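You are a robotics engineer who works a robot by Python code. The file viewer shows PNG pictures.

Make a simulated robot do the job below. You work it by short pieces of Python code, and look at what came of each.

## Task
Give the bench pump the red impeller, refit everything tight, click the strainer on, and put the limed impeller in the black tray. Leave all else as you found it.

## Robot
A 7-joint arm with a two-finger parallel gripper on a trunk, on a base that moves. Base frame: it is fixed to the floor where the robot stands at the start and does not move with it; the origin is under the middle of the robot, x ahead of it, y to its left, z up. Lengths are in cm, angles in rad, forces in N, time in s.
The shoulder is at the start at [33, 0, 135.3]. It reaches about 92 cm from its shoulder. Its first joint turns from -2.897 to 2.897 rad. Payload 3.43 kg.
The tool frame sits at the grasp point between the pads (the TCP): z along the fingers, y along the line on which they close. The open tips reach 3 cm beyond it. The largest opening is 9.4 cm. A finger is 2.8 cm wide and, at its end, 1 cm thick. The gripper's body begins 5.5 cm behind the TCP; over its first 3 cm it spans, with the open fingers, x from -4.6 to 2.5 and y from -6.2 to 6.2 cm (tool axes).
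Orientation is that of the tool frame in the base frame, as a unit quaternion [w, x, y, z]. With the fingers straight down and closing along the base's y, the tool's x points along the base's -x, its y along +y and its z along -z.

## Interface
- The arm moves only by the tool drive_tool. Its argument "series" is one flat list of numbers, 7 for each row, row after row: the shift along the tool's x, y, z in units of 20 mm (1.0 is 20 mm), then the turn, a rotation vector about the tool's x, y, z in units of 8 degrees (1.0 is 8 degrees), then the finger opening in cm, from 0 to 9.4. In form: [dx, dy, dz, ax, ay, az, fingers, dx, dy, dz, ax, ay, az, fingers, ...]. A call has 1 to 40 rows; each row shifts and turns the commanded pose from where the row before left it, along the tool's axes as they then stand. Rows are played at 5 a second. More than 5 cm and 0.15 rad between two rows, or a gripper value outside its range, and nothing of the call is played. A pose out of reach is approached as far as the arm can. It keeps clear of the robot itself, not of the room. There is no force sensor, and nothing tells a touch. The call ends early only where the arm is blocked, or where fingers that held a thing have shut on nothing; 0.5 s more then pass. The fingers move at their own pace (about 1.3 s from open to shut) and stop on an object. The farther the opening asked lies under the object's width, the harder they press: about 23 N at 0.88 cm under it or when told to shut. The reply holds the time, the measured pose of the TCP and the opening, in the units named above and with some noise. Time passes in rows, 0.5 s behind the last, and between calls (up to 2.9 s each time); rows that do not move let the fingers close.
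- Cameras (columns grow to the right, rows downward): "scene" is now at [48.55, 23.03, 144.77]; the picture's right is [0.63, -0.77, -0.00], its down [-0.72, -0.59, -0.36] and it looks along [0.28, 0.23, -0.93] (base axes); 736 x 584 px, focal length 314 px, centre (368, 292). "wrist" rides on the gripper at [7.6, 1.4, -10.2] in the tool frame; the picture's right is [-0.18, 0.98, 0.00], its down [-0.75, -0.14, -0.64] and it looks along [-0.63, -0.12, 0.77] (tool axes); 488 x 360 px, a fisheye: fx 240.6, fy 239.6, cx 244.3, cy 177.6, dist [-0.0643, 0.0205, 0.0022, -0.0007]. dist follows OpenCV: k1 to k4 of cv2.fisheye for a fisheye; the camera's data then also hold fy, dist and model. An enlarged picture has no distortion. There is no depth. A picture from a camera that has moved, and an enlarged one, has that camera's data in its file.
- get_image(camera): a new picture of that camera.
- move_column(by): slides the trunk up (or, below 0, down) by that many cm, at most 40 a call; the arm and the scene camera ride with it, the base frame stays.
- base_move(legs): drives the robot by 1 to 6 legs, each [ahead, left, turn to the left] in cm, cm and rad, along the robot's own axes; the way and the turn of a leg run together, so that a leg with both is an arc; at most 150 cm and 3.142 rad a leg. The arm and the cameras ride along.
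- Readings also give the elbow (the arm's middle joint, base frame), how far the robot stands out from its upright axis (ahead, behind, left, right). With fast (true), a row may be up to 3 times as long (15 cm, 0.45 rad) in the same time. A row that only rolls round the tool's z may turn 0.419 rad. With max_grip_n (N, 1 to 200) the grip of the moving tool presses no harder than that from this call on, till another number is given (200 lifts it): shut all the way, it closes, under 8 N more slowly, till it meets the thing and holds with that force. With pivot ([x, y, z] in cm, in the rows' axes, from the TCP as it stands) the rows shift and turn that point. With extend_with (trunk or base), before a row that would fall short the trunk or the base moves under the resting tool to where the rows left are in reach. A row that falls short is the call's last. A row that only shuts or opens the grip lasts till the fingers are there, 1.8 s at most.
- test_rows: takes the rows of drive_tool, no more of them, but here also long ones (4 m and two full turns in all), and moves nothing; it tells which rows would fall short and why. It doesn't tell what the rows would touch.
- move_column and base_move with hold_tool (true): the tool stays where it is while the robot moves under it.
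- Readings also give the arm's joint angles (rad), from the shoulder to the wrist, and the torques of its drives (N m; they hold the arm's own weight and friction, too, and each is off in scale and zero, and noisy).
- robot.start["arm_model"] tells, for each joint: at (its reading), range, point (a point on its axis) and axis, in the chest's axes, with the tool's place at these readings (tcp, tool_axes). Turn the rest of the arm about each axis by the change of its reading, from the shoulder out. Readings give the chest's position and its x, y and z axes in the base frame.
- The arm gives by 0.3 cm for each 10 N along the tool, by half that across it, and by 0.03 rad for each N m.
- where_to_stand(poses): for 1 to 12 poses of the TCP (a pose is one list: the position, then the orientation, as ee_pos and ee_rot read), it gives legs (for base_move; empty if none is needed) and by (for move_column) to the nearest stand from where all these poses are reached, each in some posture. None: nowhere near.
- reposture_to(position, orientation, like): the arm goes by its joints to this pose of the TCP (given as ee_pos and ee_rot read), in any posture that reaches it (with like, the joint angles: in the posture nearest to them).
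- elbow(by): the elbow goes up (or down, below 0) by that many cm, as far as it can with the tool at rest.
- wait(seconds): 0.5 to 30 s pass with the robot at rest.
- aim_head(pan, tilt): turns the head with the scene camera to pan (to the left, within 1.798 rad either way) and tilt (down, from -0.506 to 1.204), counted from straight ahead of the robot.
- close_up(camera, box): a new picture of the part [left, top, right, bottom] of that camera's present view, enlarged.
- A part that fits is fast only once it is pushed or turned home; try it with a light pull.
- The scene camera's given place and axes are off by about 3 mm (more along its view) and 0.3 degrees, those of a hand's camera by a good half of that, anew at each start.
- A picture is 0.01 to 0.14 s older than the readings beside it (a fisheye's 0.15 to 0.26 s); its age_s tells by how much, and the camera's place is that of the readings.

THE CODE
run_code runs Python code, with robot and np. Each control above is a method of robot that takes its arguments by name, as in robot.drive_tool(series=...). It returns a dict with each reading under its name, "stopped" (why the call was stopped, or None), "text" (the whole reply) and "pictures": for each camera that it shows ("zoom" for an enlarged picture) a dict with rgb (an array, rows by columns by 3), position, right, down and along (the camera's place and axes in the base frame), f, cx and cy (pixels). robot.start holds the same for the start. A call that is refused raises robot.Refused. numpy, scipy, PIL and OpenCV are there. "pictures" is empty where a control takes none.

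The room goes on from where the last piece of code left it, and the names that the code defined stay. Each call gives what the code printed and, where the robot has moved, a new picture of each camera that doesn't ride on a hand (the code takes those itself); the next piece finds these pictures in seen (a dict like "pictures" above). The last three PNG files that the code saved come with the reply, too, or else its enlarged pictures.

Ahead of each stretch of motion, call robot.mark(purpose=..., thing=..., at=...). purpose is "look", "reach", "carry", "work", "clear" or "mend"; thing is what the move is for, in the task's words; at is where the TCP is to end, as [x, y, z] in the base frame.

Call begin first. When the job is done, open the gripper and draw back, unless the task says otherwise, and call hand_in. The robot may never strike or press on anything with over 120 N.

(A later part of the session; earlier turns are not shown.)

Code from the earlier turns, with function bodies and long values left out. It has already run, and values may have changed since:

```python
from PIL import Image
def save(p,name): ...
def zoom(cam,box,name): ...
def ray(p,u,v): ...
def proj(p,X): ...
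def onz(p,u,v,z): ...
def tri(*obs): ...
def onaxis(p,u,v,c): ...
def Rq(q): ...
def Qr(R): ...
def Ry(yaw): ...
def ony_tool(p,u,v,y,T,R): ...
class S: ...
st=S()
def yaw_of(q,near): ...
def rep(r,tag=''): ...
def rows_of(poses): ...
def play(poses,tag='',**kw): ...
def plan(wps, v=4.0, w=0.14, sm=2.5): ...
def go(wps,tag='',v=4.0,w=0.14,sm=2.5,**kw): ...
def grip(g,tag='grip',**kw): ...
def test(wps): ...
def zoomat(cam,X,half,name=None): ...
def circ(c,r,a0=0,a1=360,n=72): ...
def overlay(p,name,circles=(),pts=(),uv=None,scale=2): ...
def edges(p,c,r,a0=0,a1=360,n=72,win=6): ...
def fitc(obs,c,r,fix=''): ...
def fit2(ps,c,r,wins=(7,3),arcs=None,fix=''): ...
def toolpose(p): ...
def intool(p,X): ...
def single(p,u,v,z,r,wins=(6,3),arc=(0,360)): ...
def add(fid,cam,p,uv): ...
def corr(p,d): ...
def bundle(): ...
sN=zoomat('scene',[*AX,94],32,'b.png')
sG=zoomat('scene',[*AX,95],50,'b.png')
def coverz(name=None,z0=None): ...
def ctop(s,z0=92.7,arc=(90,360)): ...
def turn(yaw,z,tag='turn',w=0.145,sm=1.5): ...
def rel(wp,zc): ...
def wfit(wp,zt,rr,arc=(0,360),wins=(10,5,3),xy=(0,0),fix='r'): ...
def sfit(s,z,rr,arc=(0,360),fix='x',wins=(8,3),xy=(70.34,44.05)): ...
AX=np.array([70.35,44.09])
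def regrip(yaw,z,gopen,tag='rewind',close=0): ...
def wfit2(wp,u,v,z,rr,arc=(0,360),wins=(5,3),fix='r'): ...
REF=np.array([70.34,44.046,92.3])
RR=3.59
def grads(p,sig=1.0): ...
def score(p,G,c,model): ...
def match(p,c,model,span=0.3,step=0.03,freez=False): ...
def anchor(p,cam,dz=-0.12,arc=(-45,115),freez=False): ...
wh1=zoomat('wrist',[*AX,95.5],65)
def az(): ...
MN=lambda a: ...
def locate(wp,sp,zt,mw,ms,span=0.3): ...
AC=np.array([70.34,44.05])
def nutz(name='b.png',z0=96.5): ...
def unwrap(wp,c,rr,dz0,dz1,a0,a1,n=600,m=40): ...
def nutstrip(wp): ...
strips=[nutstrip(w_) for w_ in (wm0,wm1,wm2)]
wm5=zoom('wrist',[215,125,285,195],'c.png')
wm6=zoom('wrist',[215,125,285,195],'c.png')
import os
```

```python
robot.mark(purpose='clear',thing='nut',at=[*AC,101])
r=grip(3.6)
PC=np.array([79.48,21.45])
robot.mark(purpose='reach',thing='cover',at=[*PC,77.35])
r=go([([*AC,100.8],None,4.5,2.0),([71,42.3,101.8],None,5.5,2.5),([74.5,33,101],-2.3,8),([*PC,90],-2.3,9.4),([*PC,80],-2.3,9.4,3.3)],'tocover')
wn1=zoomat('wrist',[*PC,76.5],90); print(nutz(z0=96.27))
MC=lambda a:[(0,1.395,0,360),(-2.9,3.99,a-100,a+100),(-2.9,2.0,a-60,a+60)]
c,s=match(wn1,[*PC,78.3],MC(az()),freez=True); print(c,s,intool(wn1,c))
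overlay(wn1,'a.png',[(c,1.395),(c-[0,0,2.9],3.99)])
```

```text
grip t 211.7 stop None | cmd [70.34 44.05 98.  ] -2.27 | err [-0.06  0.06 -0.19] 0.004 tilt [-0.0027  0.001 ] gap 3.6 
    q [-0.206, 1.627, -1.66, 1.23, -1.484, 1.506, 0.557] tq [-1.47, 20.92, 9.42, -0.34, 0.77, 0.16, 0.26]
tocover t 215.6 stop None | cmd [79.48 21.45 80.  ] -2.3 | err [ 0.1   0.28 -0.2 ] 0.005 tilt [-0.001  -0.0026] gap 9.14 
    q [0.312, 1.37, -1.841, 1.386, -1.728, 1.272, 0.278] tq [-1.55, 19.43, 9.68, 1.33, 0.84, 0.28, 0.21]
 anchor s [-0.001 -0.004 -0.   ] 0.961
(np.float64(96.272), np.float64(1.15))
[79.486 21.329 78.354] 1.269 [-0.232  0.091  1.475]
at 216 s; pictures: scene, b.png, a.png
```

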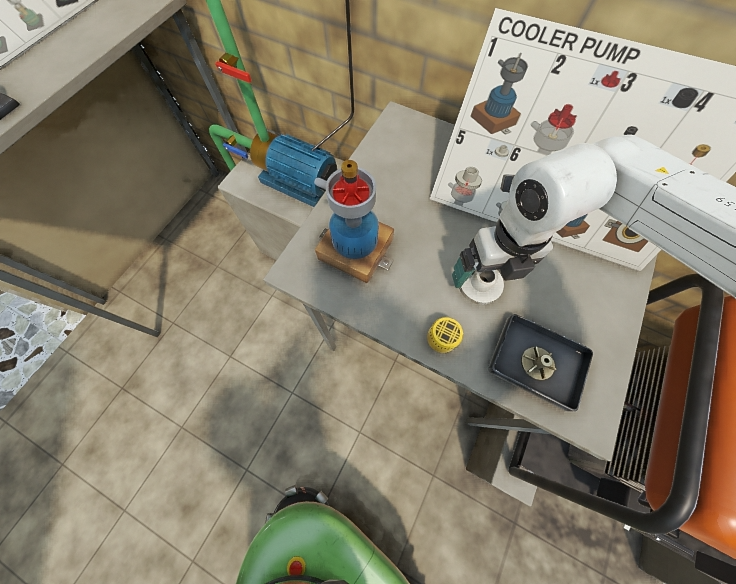

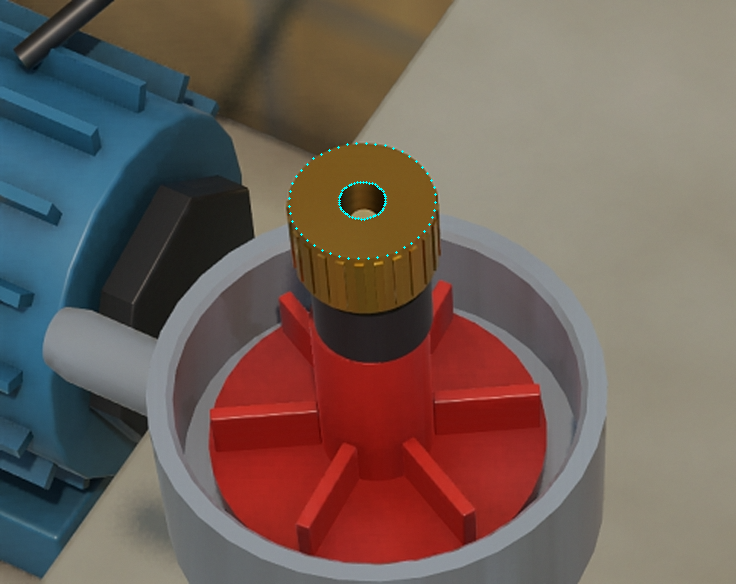

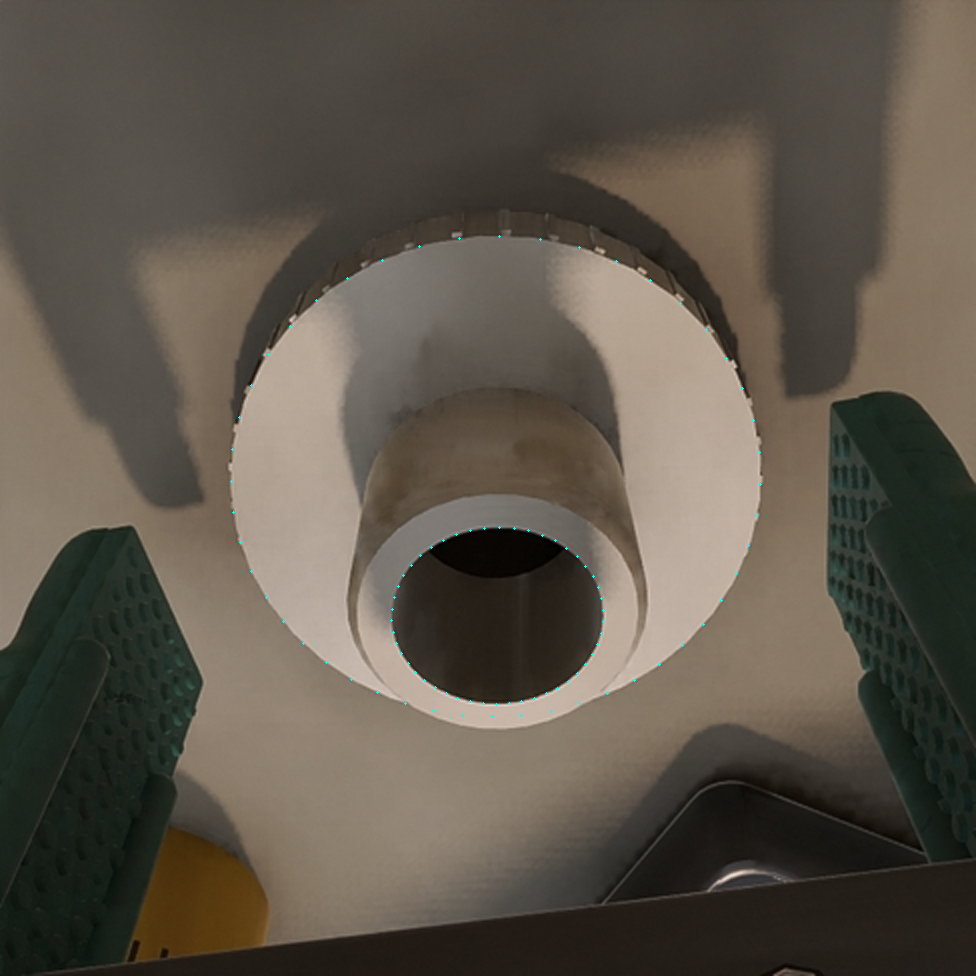

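```python
P=PC+Ry(st.yaw).apply([-0.17,0.09,0])[:2]
r=go([([*P,79.0],None,9.4,1.2),([*P,77.43],None,9.4,1.2)],'down',sm=1.5)
r=grip(0); assert 7.6<r['finger_gap']<8.2
wo0=zoomat('wrist',[*P,77],105); c,s=match(wo0,[*P,78.35],MC(az()),freez=True); tc=intool(wo0,c); print(c,s,tc)
robot.mark(purpose='carry',thing='cover',at=[*AC,95.1])
r=go([([*P,81],None,None,2.5),([*P,90],-2.2,None),([74.5,33,101.8],-2.0,None),([*AC,102.5],-1.9,None),([*AC,101.2],-1.9,None,1.0)],'carry')
wo1=zoomat('wrist',[*AX,99.5],105); so1=zoomat('scene',[*AX,97],62)
MCS=[(0,1.395,0,360),(-2.9,3.99,130,320),(-2.9,2.0,160,290)]
def locate2(wp,sp,tt,mw,ms,span=0.3,arcw=35):
    a=az(); W=anchor(wp,'w',arc=(a-arcw,a+arcw));Sx=anchor(sp,'s'); T,Rm=toolpose(W); X=T+Rm.apply(tt)
    cw,s1=match(W,X,mw,span);cs_,s2=match(Sx,X,ms,span)
    X,e=tri((W,*proj(W,cw)[0]),(Sx,*proj(Sx,cs_)[0])); print('part',X,e,s1,s2,'off',(X[:2]-REF[:2]).round(3),'in tool',intool(W,X))
    cs=[(REF,RR)]+[(X+[0,0,m[0]],m[1]) for m in mw]
    overlay(W,'a.png',cs); overlay(Sx,'b.png',cs,scale=1); return X
X=locate2(wo1,so1,tc,MC(az()),MCS)
```

```text
down t 216.7 stop None | cmd [79.43 21.26 77.43] -2.3 | err [ 0.14  0.29 -0.25] 0.005 tilt [-0.001  -0.0026] gap 9.14 
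    q [0.305, 1.332, -1.864, 1.344, -1.751, 1.239, 0.257] tq [-1.73, 19.28, 9.21, 1.32, 0.74, 0.14, 0.24]
grip t 218.2 stop None | cmd [79.43 21.26 77.43] -2.3 | err [ 0.15  0.26 -0.26] 0.005 tilt [-0.001  -0.0026] gap 7.88 
    q [0.305, 1.332, -1.864, 1.344, -1.749, 1.239, 0.257] tq [-1.68, 19.37, 9.42, 1.25, 0.8, 0.24, 0.23]
[79.627 21.382 78.381] 1.097 [-0.041 -0.004 -1.132]
carry t 221.5 stop None | cmd [ 70.34  44.05 101.2 ] -1.9 | err [ 0.03  0.25 -0.23] 0.003 tilt [-0.0032 -0.0023] gap 7.88 
    q [-0.209, 1.656, -1.627, 1.22, -1.47, 1.55, 0.182] tq [-1.95, 21.4, 9.76, -0.61, 0.85, 0.15, 0.29]
 anchor w [ 0.171  0.17  -0.12 ] 0.948
 anchor s [-0.001 -0.02   0.   ] 1.06
part [ 70.5   44.2  101.78] [0.02, 0.02] 0.941 0.956 off [0.16  0.154] in tool [-0.189 -0.057 -0.94 ]
at 222 s; pictures: scene, a.png, b.png
```

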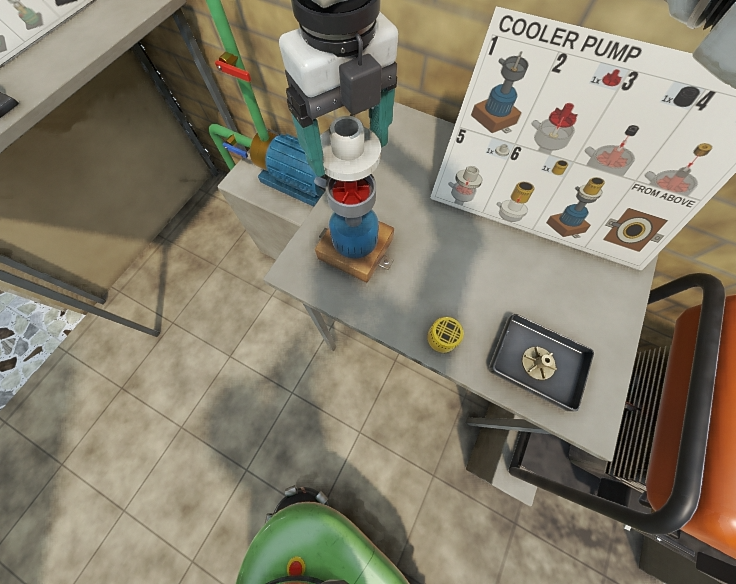

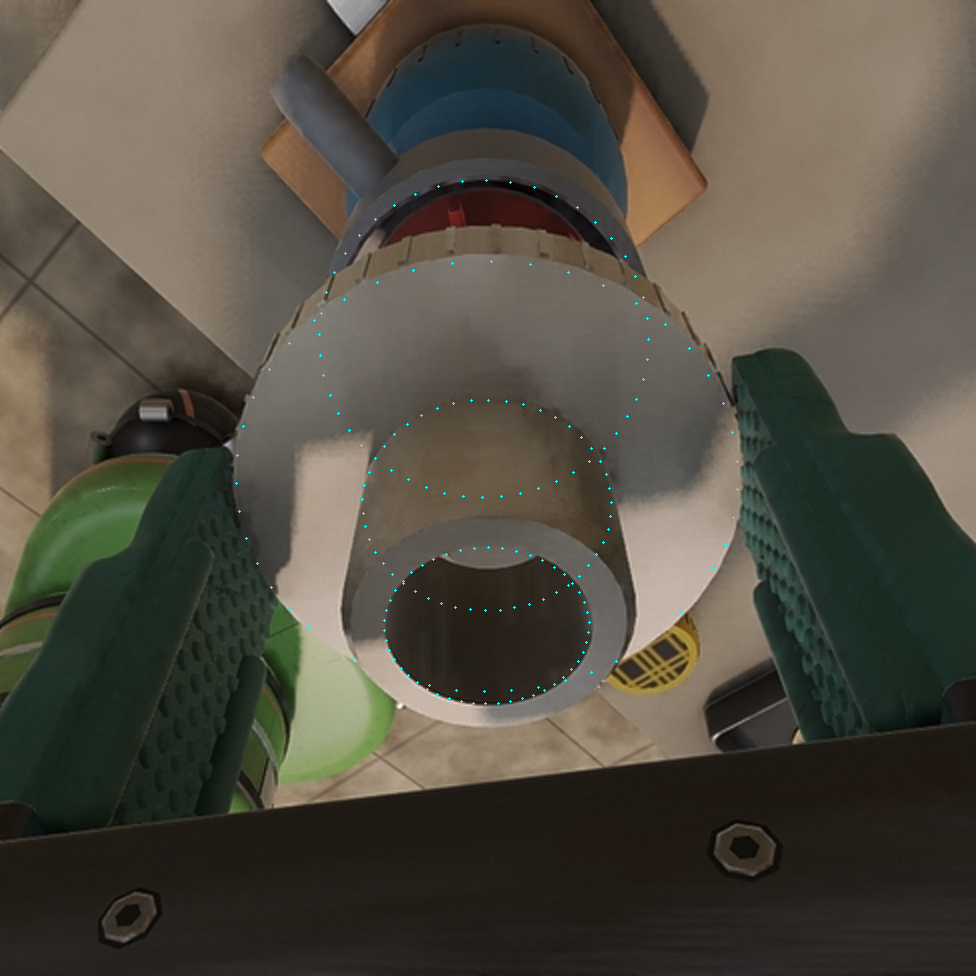

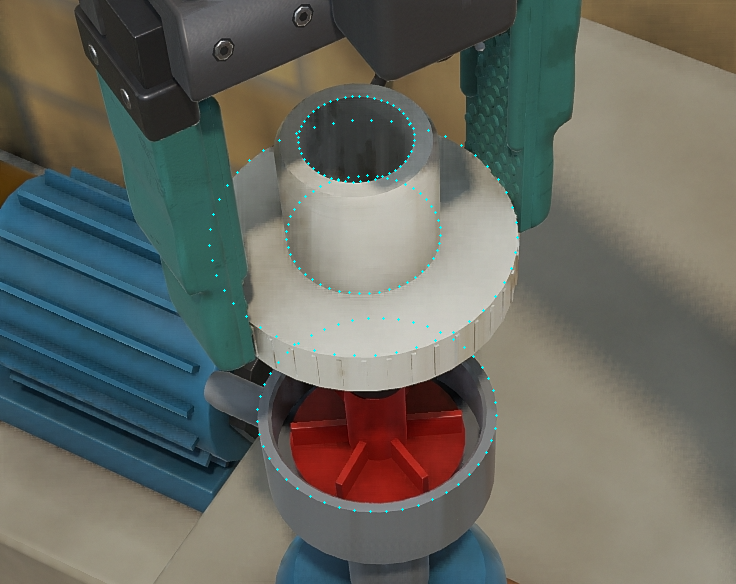

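```python
Wref=anchor(wh1,'w'); G=grads(Wref)
zs=np.arange(89.6,91.0,.02); zb=zs[np.argmax([score(Wref,G,[*REF[:2],z],[(0,3.59,0,70)]) for z in zs])]; print('housing bottom',zb)
def anchor(p,cam,dz=-0.12,arc=(-45,115),freez=False):
    q=dict(p); q['position']=np.array(p['position'])+([0,0,dz] if cam=='w' else 0)
    model=[(0,3.59,*arc),(0,3.29,*arc),(-.1,3.19,*arc),(zb-92.3,3.59,*arc)] if cam=='w' else [(0,3.59,130,320),(0,3.29,130,320),(zb-92.3,3.59,160,290)]
    c,s=match(q,REF,model,span=0.33 if cam=='w' else 0.06,freez=freez)
    q['position']=q['position']+REF-c; print(' anchor',cam,(q['position']-p['position']).round(3),s); return q
X=locate2(wo1,so1,tc,MC(az()),MCS,arcw=50)
W=anchor(wo1,'w',arc=(az()-50,az()+50));Sx=anchor(so1,'s')
for mw,ms,dz in [([(0,1.395,0,360)],[(0,1.395,0,360)],0),([(0,3.99,az()-100,az()+100)],[(0,3.99,180,400)],-2.9)]:
    cw,_=match(W,X+[0,0,dz],mw,.12);c2,_=match(Sx,X+[0,0,dz],ms,.12);print(tri((W,*proj(W,cw)[0]),(Sx,*proj(Sx,c2)[0])))
```

```text
anchor w [-0.089 -0.101 -0.12 ] 0.93
housing bottom 89.65999999999998
 anchor w [-0.043 -0.132 -0.12 ] 0.927
 anchor s [-0.003 -0.025  0.   ] 1.117
part [ 70.36  44.04 101.96] [0.03, 0.03] 0.941 0.956 off [ 0.02  -0.006] in tool [-0.031 -0.033 -1.121]
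 anchor w [-0.043 -0.132 -0.12 ] 0.927
 anchor s [-0.003 -0.025  0.   ] 1.117
(array([ 70.36,  44.04, 101.96]), [0.03, 0.03])
(array([70.36, 44.05, 99.05]), [0.02, 0.02])
at 222 s; pictures: a.png, b.png
```

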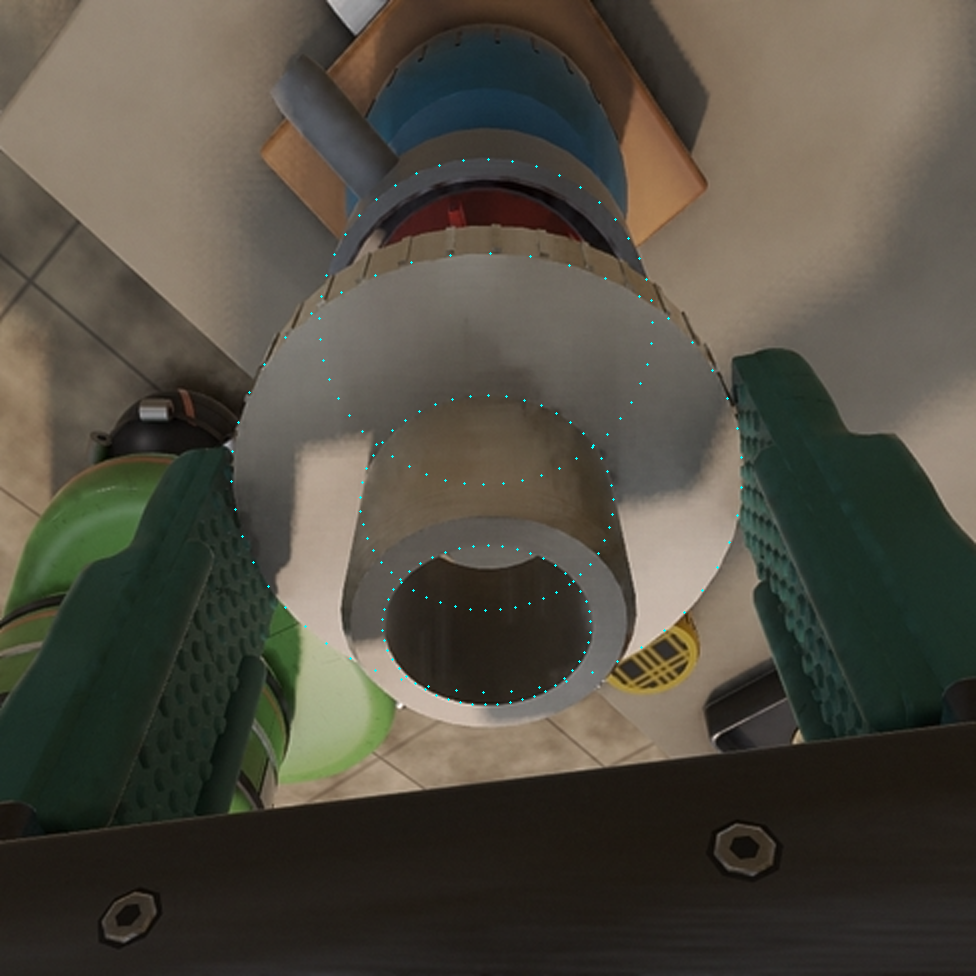

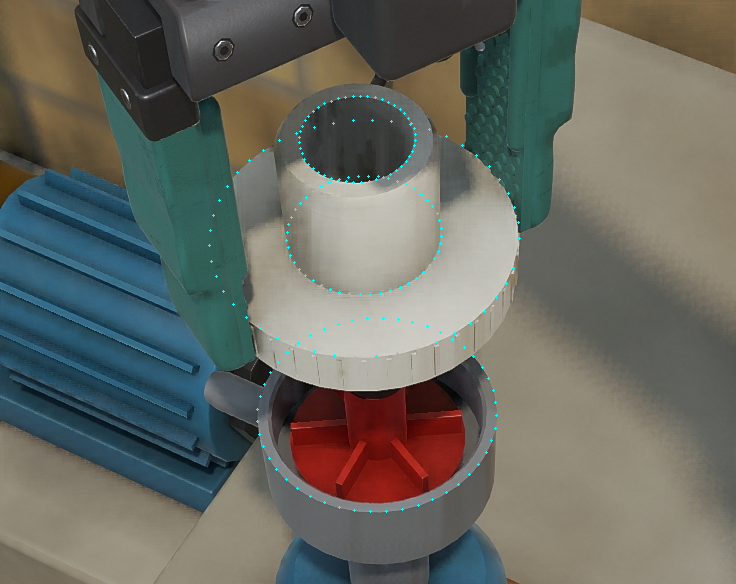

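```python
robot.mark(purpose='carry',thing='cover',at=[*AC,95.27])
r=go([([*AC,96.2],None,None,0.9),([*AC,95.27],None,None,0.35)],'seat',sm=1.5)
def covz(z0,name='b.png',arc=(130,320)):
    s=zoomat('scene',[*AX,93.2],42); G=grads(s); zs=np.arange(z0-.3,z0+.3,.004)
    sc_=[score(s,G,[70.34,44.046,z],[(0,3.99,90,360),(0,1.995,160,290),(2.9,1.39,130,320)]) for z in zs]; z=zs[int(np.argmax(sc_))]
    overlay(s,name,[([70.34,44.046,z],3.99),([70.34,44.046,z+2.9],1.39)],scale=1); return round(z,3),round(max(sc_),2),ctop(s,z)
print(covz(93.3)); wp1=zoomat('wrist',[*AX,94.7],110,'a.png'); print(rel(wp1,93.3))
G=grads(sN); zs=np.arange(92.5,93,.004); print('orig',zs[np.argmax([score(sN,G,[70.34,44.046,z],[(0,3.99,90,360),(0,1.995,160,290),(2.9,1.39,130,320)]) for z in zs])])
```

```text
seat t 223.7 stop None | cmd [70.34 44.05 95.27] -1.9 | err [-0.02  0.08 -0.07] 0.005 tilt [-0.0032 -0.0023] gap 7.88 
    q [-0.208, 1.581, -1.677, 1.225, -1.522, 1.475, 0.185] tq [-1.45, 21.0, 8.92, -0.69, 0.46, 0.16, 0.19]
(np.float64(93.308), np.float64(1.03), (array([70.34 , 44.036, 93.319,  3.99 ]), 0.0056))
[(array([ 0.523,  0.052, -1.507]), 0.0109), (array([-0.002, -0.014, -1.039]), 0.0013)]
orig 92.69600000000024
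at 224 s; pictures: scene, b.png, a.png
```

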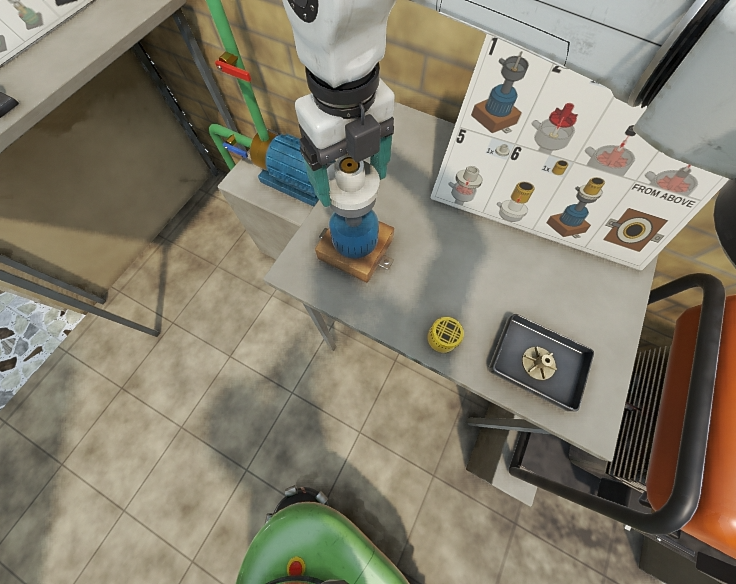

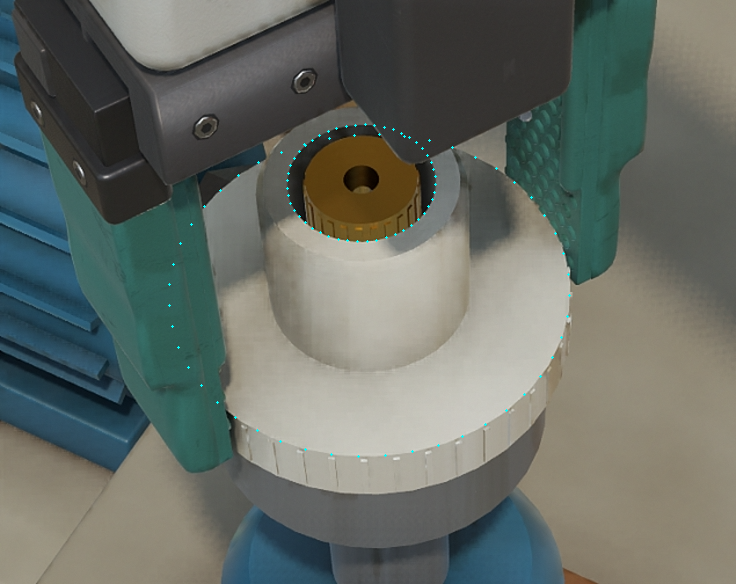

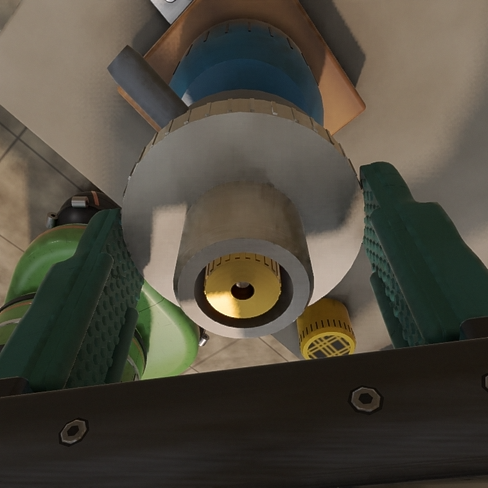

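```python
robot.mark(purpose='work',thing='cover',at=[*AC,95.03])
r=go([([*AC,95.14],-2.3,None),([*AC,95.03],-4.62,None)],'screw',w=0.3,sm=1.5)
print(covz(93.2),'expected',93.3-2.72*0.3/6.283)
```

```text
screw t 226.3 stop None | cmd [70.34 44.05 95.03] -4.62 | err [-0.04  0.09 -0.07] 0.007 tilt [0.004  0.0044] gap 7.88 
    q [-0.209, 1.607, -1.714, 1.232, -1.489, 1.443, 2.906] tq [-0.5, 19.82, 7.29, -0.95, 0.64, 1.03, 0.26]
(np.float64(93.196), np.float64(0.85), (array([70.34 , 44.058, 93.18 ,  3.99 ]), 0.0071)) expected 93.17012573611332
at 226 s; pictures: scene, b.png
```

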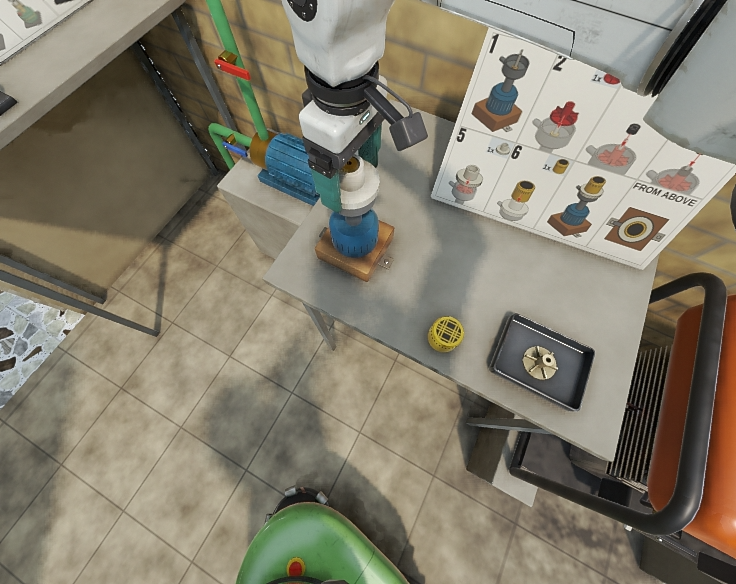

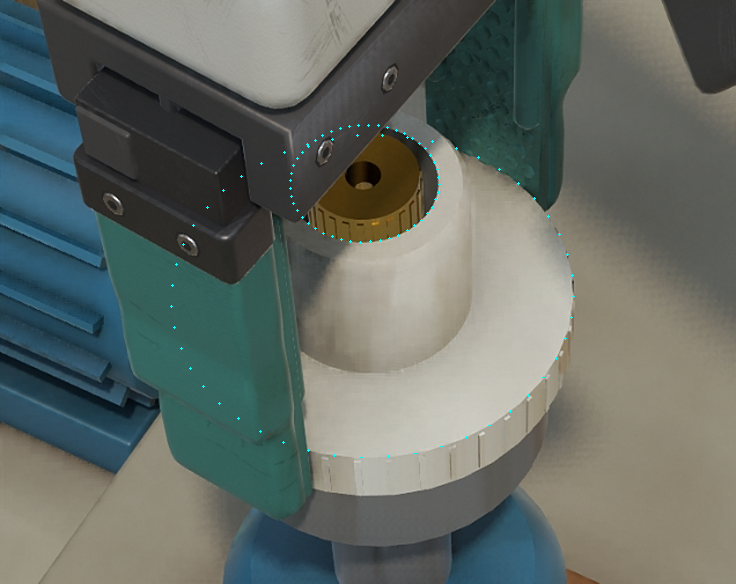

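```python
robot.mark(purpose='work',thing='cover',at=[*AC,94.72])
r=regrip(1.2,95.03,9.4); print(covz(93.18))
r=grip(0)
r=turn(-4.62,94.74,'screw',w=0.38)
r=regrip(1.2,94.72,9.4); print(covz(92.9),'expected',93.3-8.54*0.3/6.283)
```

```text
rewind t 230.5 stop None | cmd [70.34 44.05 95.03] 1.2 | err [ 0.13 -0.01 -0.14] 0.005 tilt [0.0016 0.0011] gap 9.4 
    q [-0.206, 1.574, -1.669, 1.229, -1.536, 1.478, -2.913] tq [-2.25, 20.77, 9.46, -0.34, 0.88, 0.26, 0.26]
(np.float64(93.188), np.float64(1.07), (array([70.34 , 44.055, 93.187,  3.99 ]), 0.0049))
grip t 231.6 stop None | cmd [70.34 44.05 95.03] 1.2 | err [ 0.08  0.02 -0.14] 0.005 tilt [0. 0.] gap 7.87 
    q [-0.208, 1.574, -1.669, 1.229, -1.534, 1.478, -2.913] tq [-1.96, 22.05, 10.24, -0.44, 0.88, 0.11, 0.22]
screw t 235.4 stop None | cmd [70.34 44.05 94.74] -4.62 | err [ 0.02  0.1  -0.19] 0.004 tilt [0. 0.] gap 7.87 
    q [-0.213, 1.597, -1.71, 1.225, -1.501, 1.45, 2.906] tq [-1.65, 21.5, 8.77, -0.71, 0.66, 0.08, 0.29]
rewind t 239.6 stop None | cmd [70.34 44.05 94.72] 1.2 | err [-0.04 -0.01 -0.26] 0.011 tilt [0.0005 0.0028] gap 9.34 
    q [-0.204, 1.571, -1.672, 1.232, -1.538, 1.473, -2.918] tq [-1.83, 21.64, 9.77, -0.21, 0.92, 0.32, 0.29]
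(np.float64(92.912), np.float64(1.05), (array([70.34 , 44.058, 92.908,  3.99 ]), 0.0047)) expected 92.89223300970873
at 240 s; pictures: scene, b.png
```

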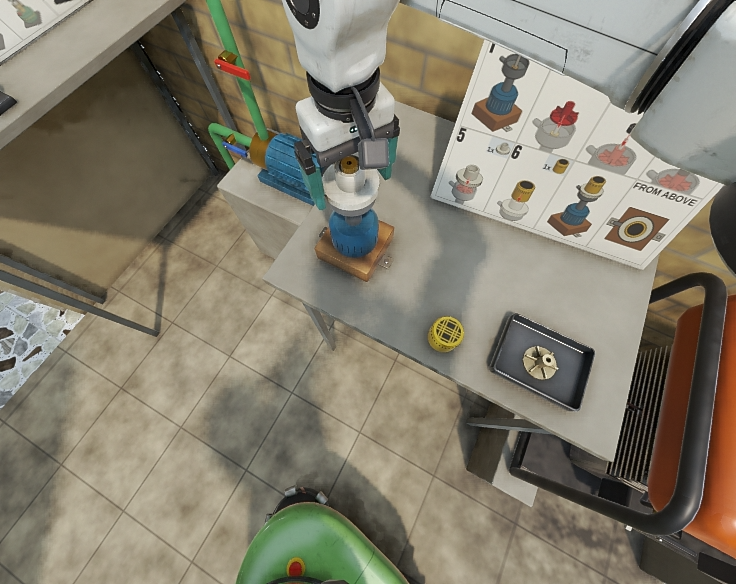

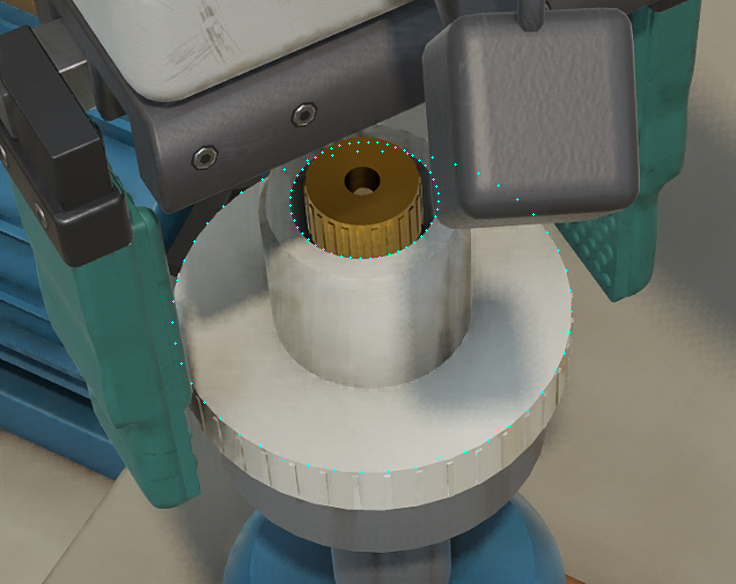

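```python
robot.mark(purpose='work',thing='cover',at=[*AC,94.5])
r=grip(0)
def covstrip():
    wp=zoom('wrist',[170,35,310,135],'tmp.jpg'); T,Rm=toolpose(wp); c=T+Rm.apply([0,0,1.65]); ex=Rm.apply([1,0,0]); a=np.degrees(np.arctan2(ex[1],ex[0]))
    im=unwrap(wp,c,4.0,0.4,-1.4,a-35,a+15); return np.clip(im*110/im.mean(),0,255)
r=turn(-2.75,94.53,'screw',w=0.36); print(covz(92.72)); cst=[covstrip()]
for y in (-3.0,-3.15,-3.3,-3.45):
    if r['joint torques'][6]>0.55: break
    r=turn(y,94.51,'tighten',w=0.1,sm=1); print(covz(92.7)); cst.append(covstrip())
Image.fromarray(np.vstack(cst).astype(np.uint8)).resize((1200,80*len(cst))).save('a.png')
```

```text
grip t 240.9 stop None | cmd [70.34 44.05 94.72] 1.2 | err [-0.06  0.03 -0.3 ] 0.005 tilt [-0.0011  0.0016] gap 7.87 
    q [-0.206, 1.571, -1.672, 1.23, -1.536, 1.473, -2.911] tq [-1.4, 22.53, 10.06, -0.41, 0.75, 0.14, 0.26]
screw t 243.9 stop None | cmd [70.34 44.05 94.53] -2.75 | err [-0.03  0.11 -0.19] 0.007 tilt [0.0039 0.0008] gap 7.87 
    q [-0.216, 1.614, -1.745, 1.227, -1.475, 1.421, 1.031] tq [-1.35, 20.82, 8.05, -0.65, 0.96, 0.78, 0.49]
(np.float64(92.708), np.float64(0.97), (array([70.34 , 44.035, 92.724,  3.99 ]), 0.0073))
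tighten t 244.9 stop None | cmd [70.34 44.05 94.51] -3.0 | err [-0.06  0.15 -0.14] 0.023 tilt [0.0017 0.0041] gap 7.95 
    q [-0.213, 1.618, -1.751, 1.232, -1.468, 1.414, 1.269] tq [0.58, 21.98, 8.88, -1.43, 0.66, 0.67, 0.74]
(np.float64(92.708), np.float64(0.94), (array([70.34 , 44.052, 92.709,  3.99 ]), 0.0069))
at 245 s; pictures: scene, b.png, a.png
```

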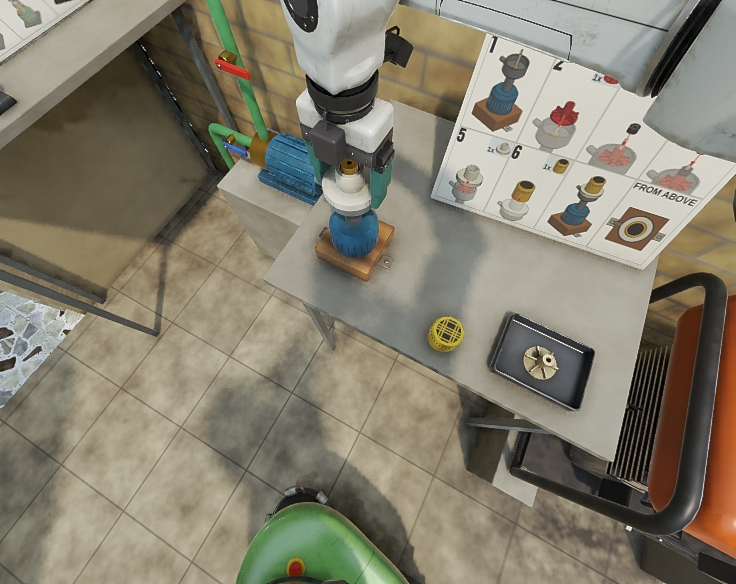

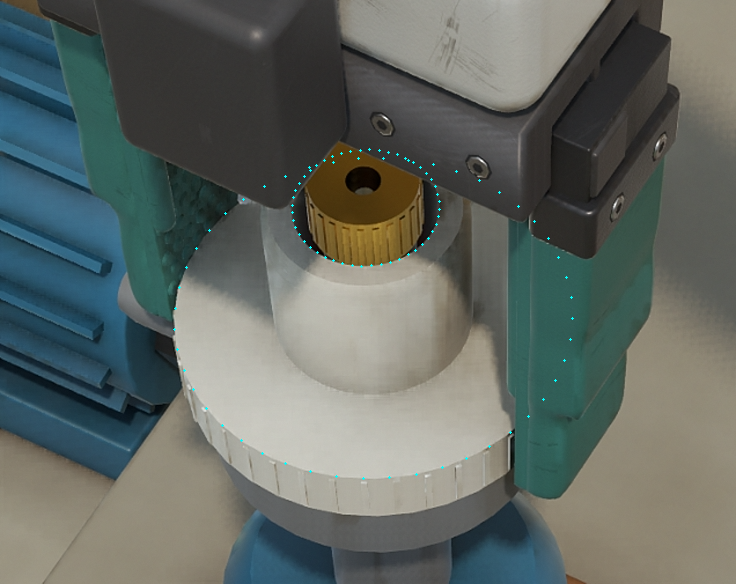

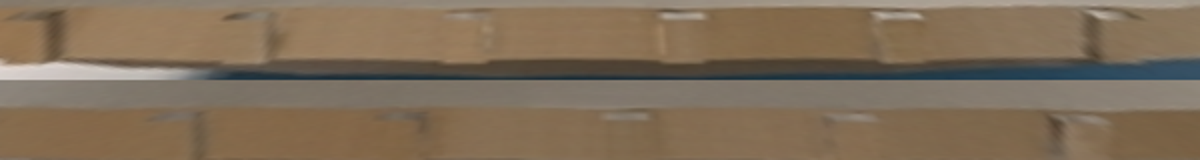

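```python
def sstrip(s,z=92.7):
    im=unwrap(s,[70.34,44.046,z],4.02,0.2,-1.4,185,255); return np.clip((im-im.mean())*2+130,0,255)
def relz(s):
    G=grads(s); out=[]
    for z0,m in [(92.7,[(0,3.99,170,260),(0,1.995,160,280),(2.9,1.39,150,300)]),(zb,[(0,3.59,180,265)]),(96.27,[(0,1.05,130,320),(0,.335,130,320)])]:
        zs=np.arange(z0-.1,z0+.1,.002); out.append(zs[np.argmax([score(s,G,[70.34,44.046,z],m) for z in zs])])
    return np.round(out,3),round(out[0]-out[1],3)
sq0=zoomat('scene',[*AX,93.2],42); print('now',relz(sq0),'orig',relz(sG))
r=turn(-3.11,94.51,'tighten',w=0.06,sm=1); cst.append(covstrip())
sq1=zoomat('scene',[*AX,93.2],42,'b.png'); print('now',relz(sq1))
Image.fromarray(np.vstack([sstrip(sG),sstrip(sq0),sstrip(sq1)]+cst).astype(np.uint8)).resize((1200,80*6)).save('a.png')
```

```text
now (array([92.71, 89.7 , 96.29]), np.float64(3.01)) orig (array([92.712, 89.692, 96.296]), np.float64(3.02))
tighten t 245.8 stop None | cmd [70.34 44.05 94.51] -3.11 | err [ 0.04  0.07 -0.14] 0.018 tilt [-0.0001  0.004 ] gap 7.9 
    q [-0.213, 1.618, -1.752, 1.23, -1.464, 1.41, 1.379] tq [-0.43, 21.4, 8.08, -1.55, 0.61, 0.79, 0.58]
now (array([92.71, 89.7 , 96.29]), np.float64(3.01))
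at 246 s; pictures: scene, b.png, a.png
```

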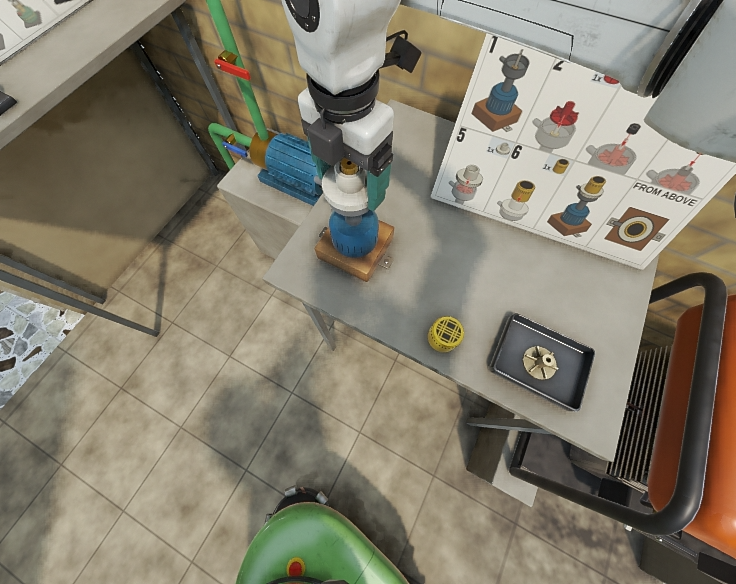

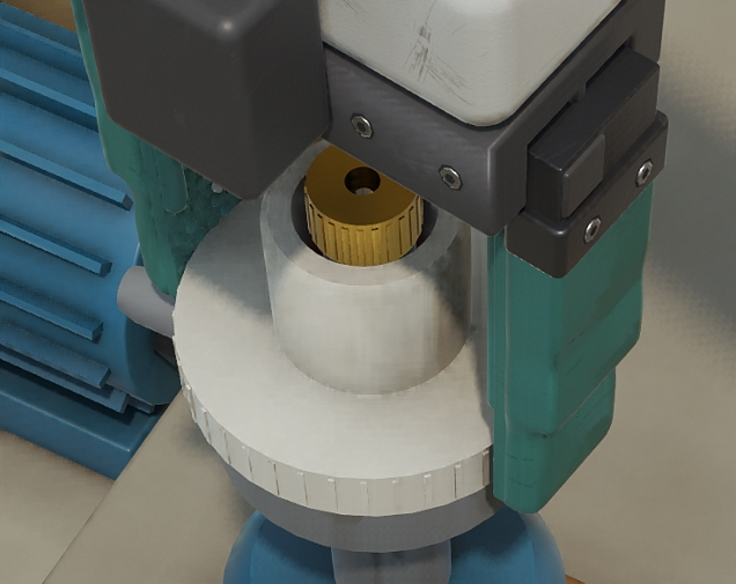

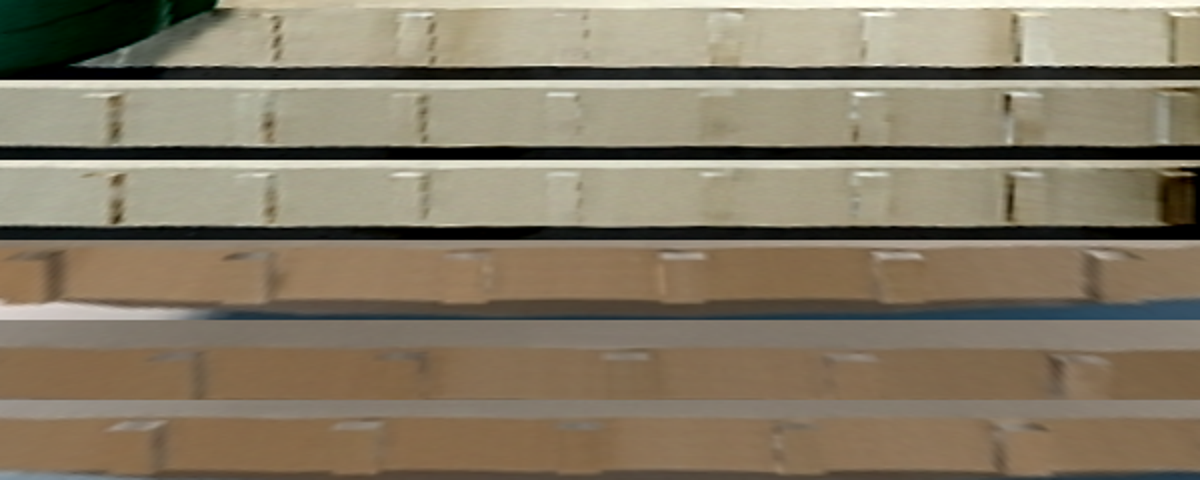

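```python
robot.mark(purpose='clear',thing='cover',at=[*AC,101])
r=grip(9.4)
PS=np.array([66.5,20.95])
robot.mark(purpose='reach',thing='strainer',at=[*PS,77.8])
r=go([([*AC,100.5],None,9.4,2.2),([70,42,101.8],-3.05,9.4,2.5),([68,29,100],-2.7,8.2),([*PS,88],-2.37,7.2),([*PS,83],-2.37,7.2,3)],'tostr')
wq1=zoomat('wrist',[*PS,77.5],75); sq2=zoomat('scene',[*AX,93.2],42,'b.png'); print(relz(sq2))
MS=lambda a:[(0,2.0,0,360),(0,2.3,0,360),(-4.5,2.6,a-50,a+50)]
c,s=match(wq1,[*PS,78.7],MS(az()),freez=True); print(c,s,intool(wq1,c))
overlay(wq1,'a.png',[(c,2.0),(c,2.3),(c-[0,0,4.5],2.6)])
```

```text
grip t 247.1 stop None | cmd [70.34 44.05 94.51] -3.11 | err [ 0.1  -0.07 -0.23] 0.006 tilt [-0.     0.002] gap 9.36 
    q [-0.208, 1.59, -1.71, 1.229, -1.506, 1.443, 1.395] tq [-2.15, 21.91, 9.31, -0.26, 0.88, 0.24, 0.21]
tostr t 250.6 stop None | cmd [66.5  20.95 83.  ] -2.37 | err [ 0.12  0.19 -0.09] 0.004 tilt [0.0003 0.0045] gap 7.23 
    q [0.387, 1.461, -1.902, 1.878, -1.784, 1.288, 0.763] tq [-1.58, 16.15, 9.01, 1.71, 0.71, 0.17, 0.29]
(array([92.71 , 89.694, 96.284]), np.float64(3.016))
[66.514 21.024 78.515] 0.788 [ 0.011 -0.046  4.2  ]
at 251 s; pictures: scene, b.png, a.png
```

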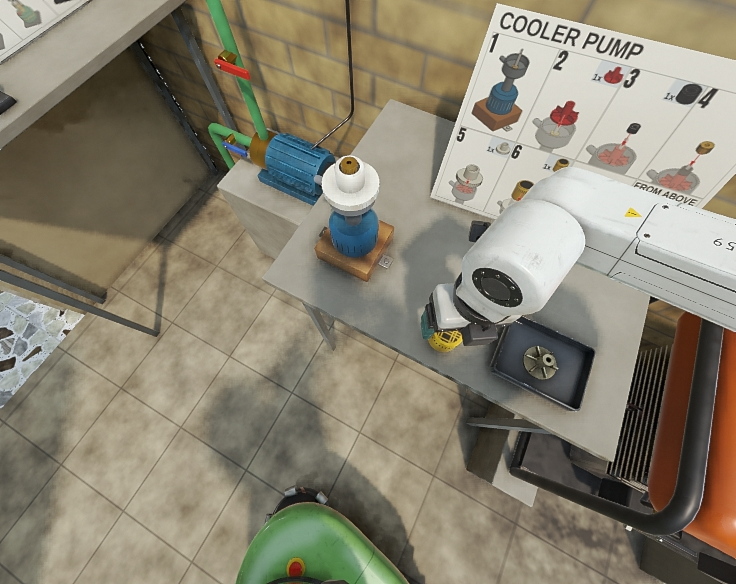

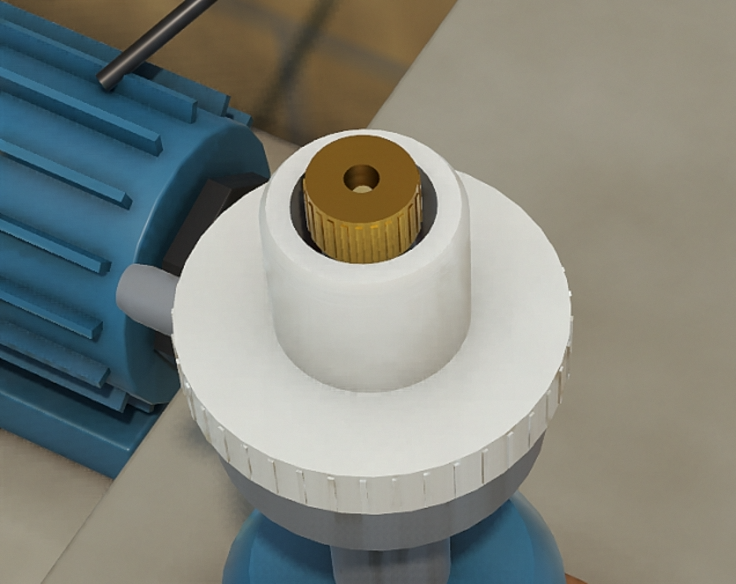

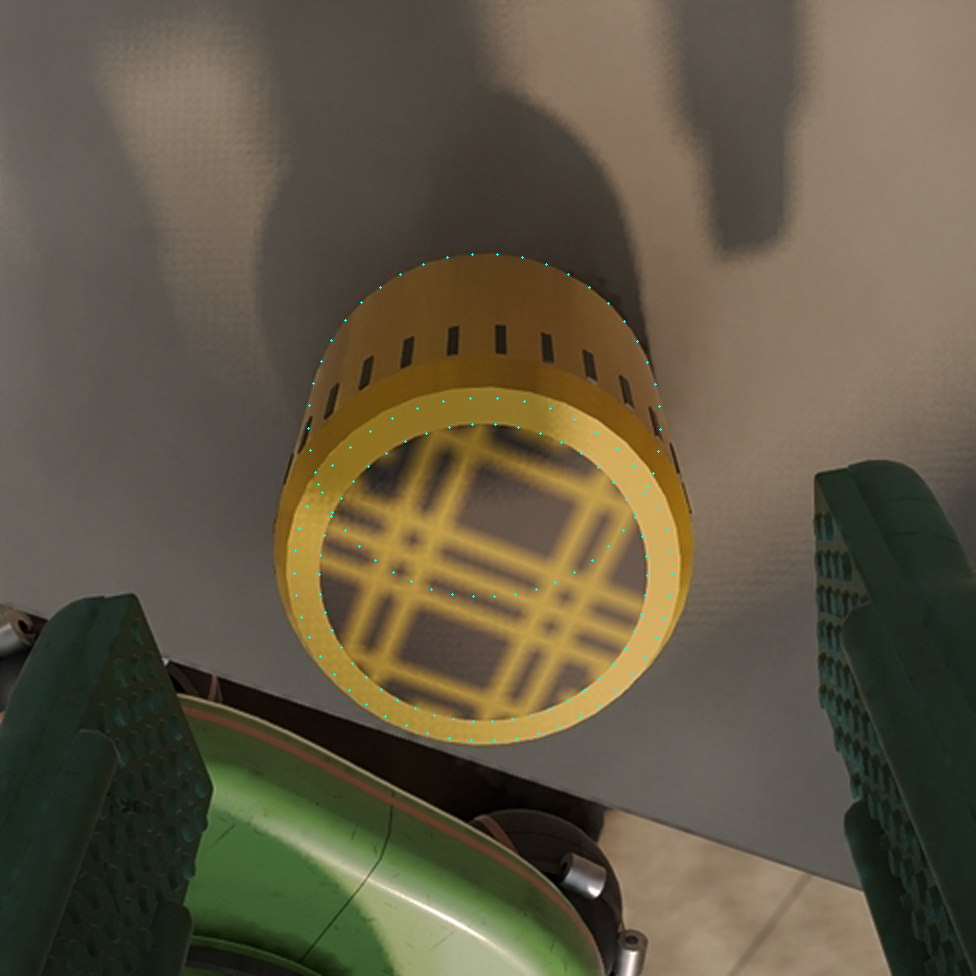

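```python
P=PS+Ry(st.yaw).apply([0.03,-0.04,0])[:2]
r=go([([*P,78.05],None,6.4,2.2)],'down',sm=2)
r=grip(0); assert 4.8<r['finger_gap']<5.4
MS=lambda a:[(0,2.0,0,360),(0,2.4,0,360),(-4.5,2.6,a-50,a+50)]
wr0=zoomat('wrist',[*P,77.5],95); c,s=match(wr0,[*P,78.6],MS(az()),freez=True); ts=intool(wr0,c); print(c,s,ts)
robot.mark(purpose='carry',thing='strainer',at=[*AC,96.5])
r=go([([*P,81.5],None,None,2.5),([*P,89],None,None),([68,29,102],None,None),([*AC,103],None,None),([*AC,101.4],None,None,1.0)],'carry')
wr1=zoomat('wrist',[*AX,99],100); sr1=zoomat('scene',[*AX,97],58)
CREF=np.array([70.34,44.046,92.7])
def anchorc(p,cam):
    q=dict(p); q['position']=np.array(p['position'])+([0,0,-.12] if cam=='w' else 0); a=az()
    model=[(0,3.99,a-75,a+75),(-1.2,3.99,a-35,a+35)] if cam=='w' else [(0,3.99,130,320),(-1.2,3.99,170,280)]
    c,s=match(q,CREF,model,span=0.3 if cam=='w' else 0.06)
    q['position']=q['position']+CREF-c; print(' anchor',cam,(q['position']-p['position']).round(3),s); return q
def locs(wp,sp,tt):
    W=anchorc(wp,'w');Sx=anchorc(sp,'s'); T,Rm=toolpose(W); X=T+Rm.apply(tt); out=[]
    for mw,ms,dz in [([(0,2,0,360),(0,2.4,0,360)],[(0,2,120,330),(0,2.4,120,330)],0),([(0,2.6,az()-55,az()+55)],[(0,2.6,165,285)],-4.5)]:
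        cw,_=match(W,X+[0,0,dz],mw,.24);c2,_=match(Sx,X+[0,0,dz],ms,.24); Y,e=tri((W,*proj(W,cw)[0]),(Sx,*proj(Sx,c2)[0])); print('  ',Y,e,'off',(Y[:2]-CREF[:2]).round(2),'tool',intool(W,Y)); out.append(Y)
        if dz==0: X=Y
    cs=[(CREF,3.99),(out[0],2),(out[1],2.6)]; overlay(W,'a.png',cs);overlay(Sx,'b.png',cs,scale=1); return out
o=locs(wr1,sr1,ts)
```

```text
down t 251.8 stop None | cmd [66.49 21.   78.05] -2.37 | err [ 0.17 -0.02 -0.1 ] 0.004 tilt [-0.0015  0.0037] gap 6.52 
    q [0.368, 1.388, -1.969, 1.806, -1.855, 1.234, 0.747] tq [-1.96, 15.77, 8.95, 2.01, 0.75, 0.18, 0.23]
grip t 253.0 stop None | cmd [66.49 21.   78.05] -2.37 | err [ 0.22 -0.01 -0.11] 0.004 tilt [-0.0015  0.0037] gap 5.07 
    q [0.368, 1.388, -1.969, 1.805, -1.855, 1.234, 0.745] tq [-1.94, 15.78, 9.01, 2.06, 0.81, 0.19, 0.19]
[66.712 21.052 78.706] 1.038 [ 0.01  -0.01  -0.686]
carry t 256.5 stop None | cmd [ 70.34  44.05 101.4 ] -2.37 | err [-0.11  0.09 -0.21] 0.004 tilt [-0.0008  0.0019] gap 5.06 
    q [-0.204, 1.691, -1.658, 1.232, -1.428, 1.527, 0.651] tq [-1.51, 21.09, 9.73, -0.67, 0.83, 0.16, 0.26]
 anchor w [ 0.111 -0.132 -0.12 ] 1.138
 anchor s [ 0.005 -0.01  -0.   ] 1.205
   [ 70.29  44.04 101.89] [0.01, 0.01] off [-0.05 -0.01] tool [ 0.001 -0.025 -0.648]
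   [70.29 44.04 97.43] [0.01, 0.01] off [-0.05 -0.01] tool [-0.    -0.011  3.812]
at 257 s; pictures: scene, a.png, b.png
```

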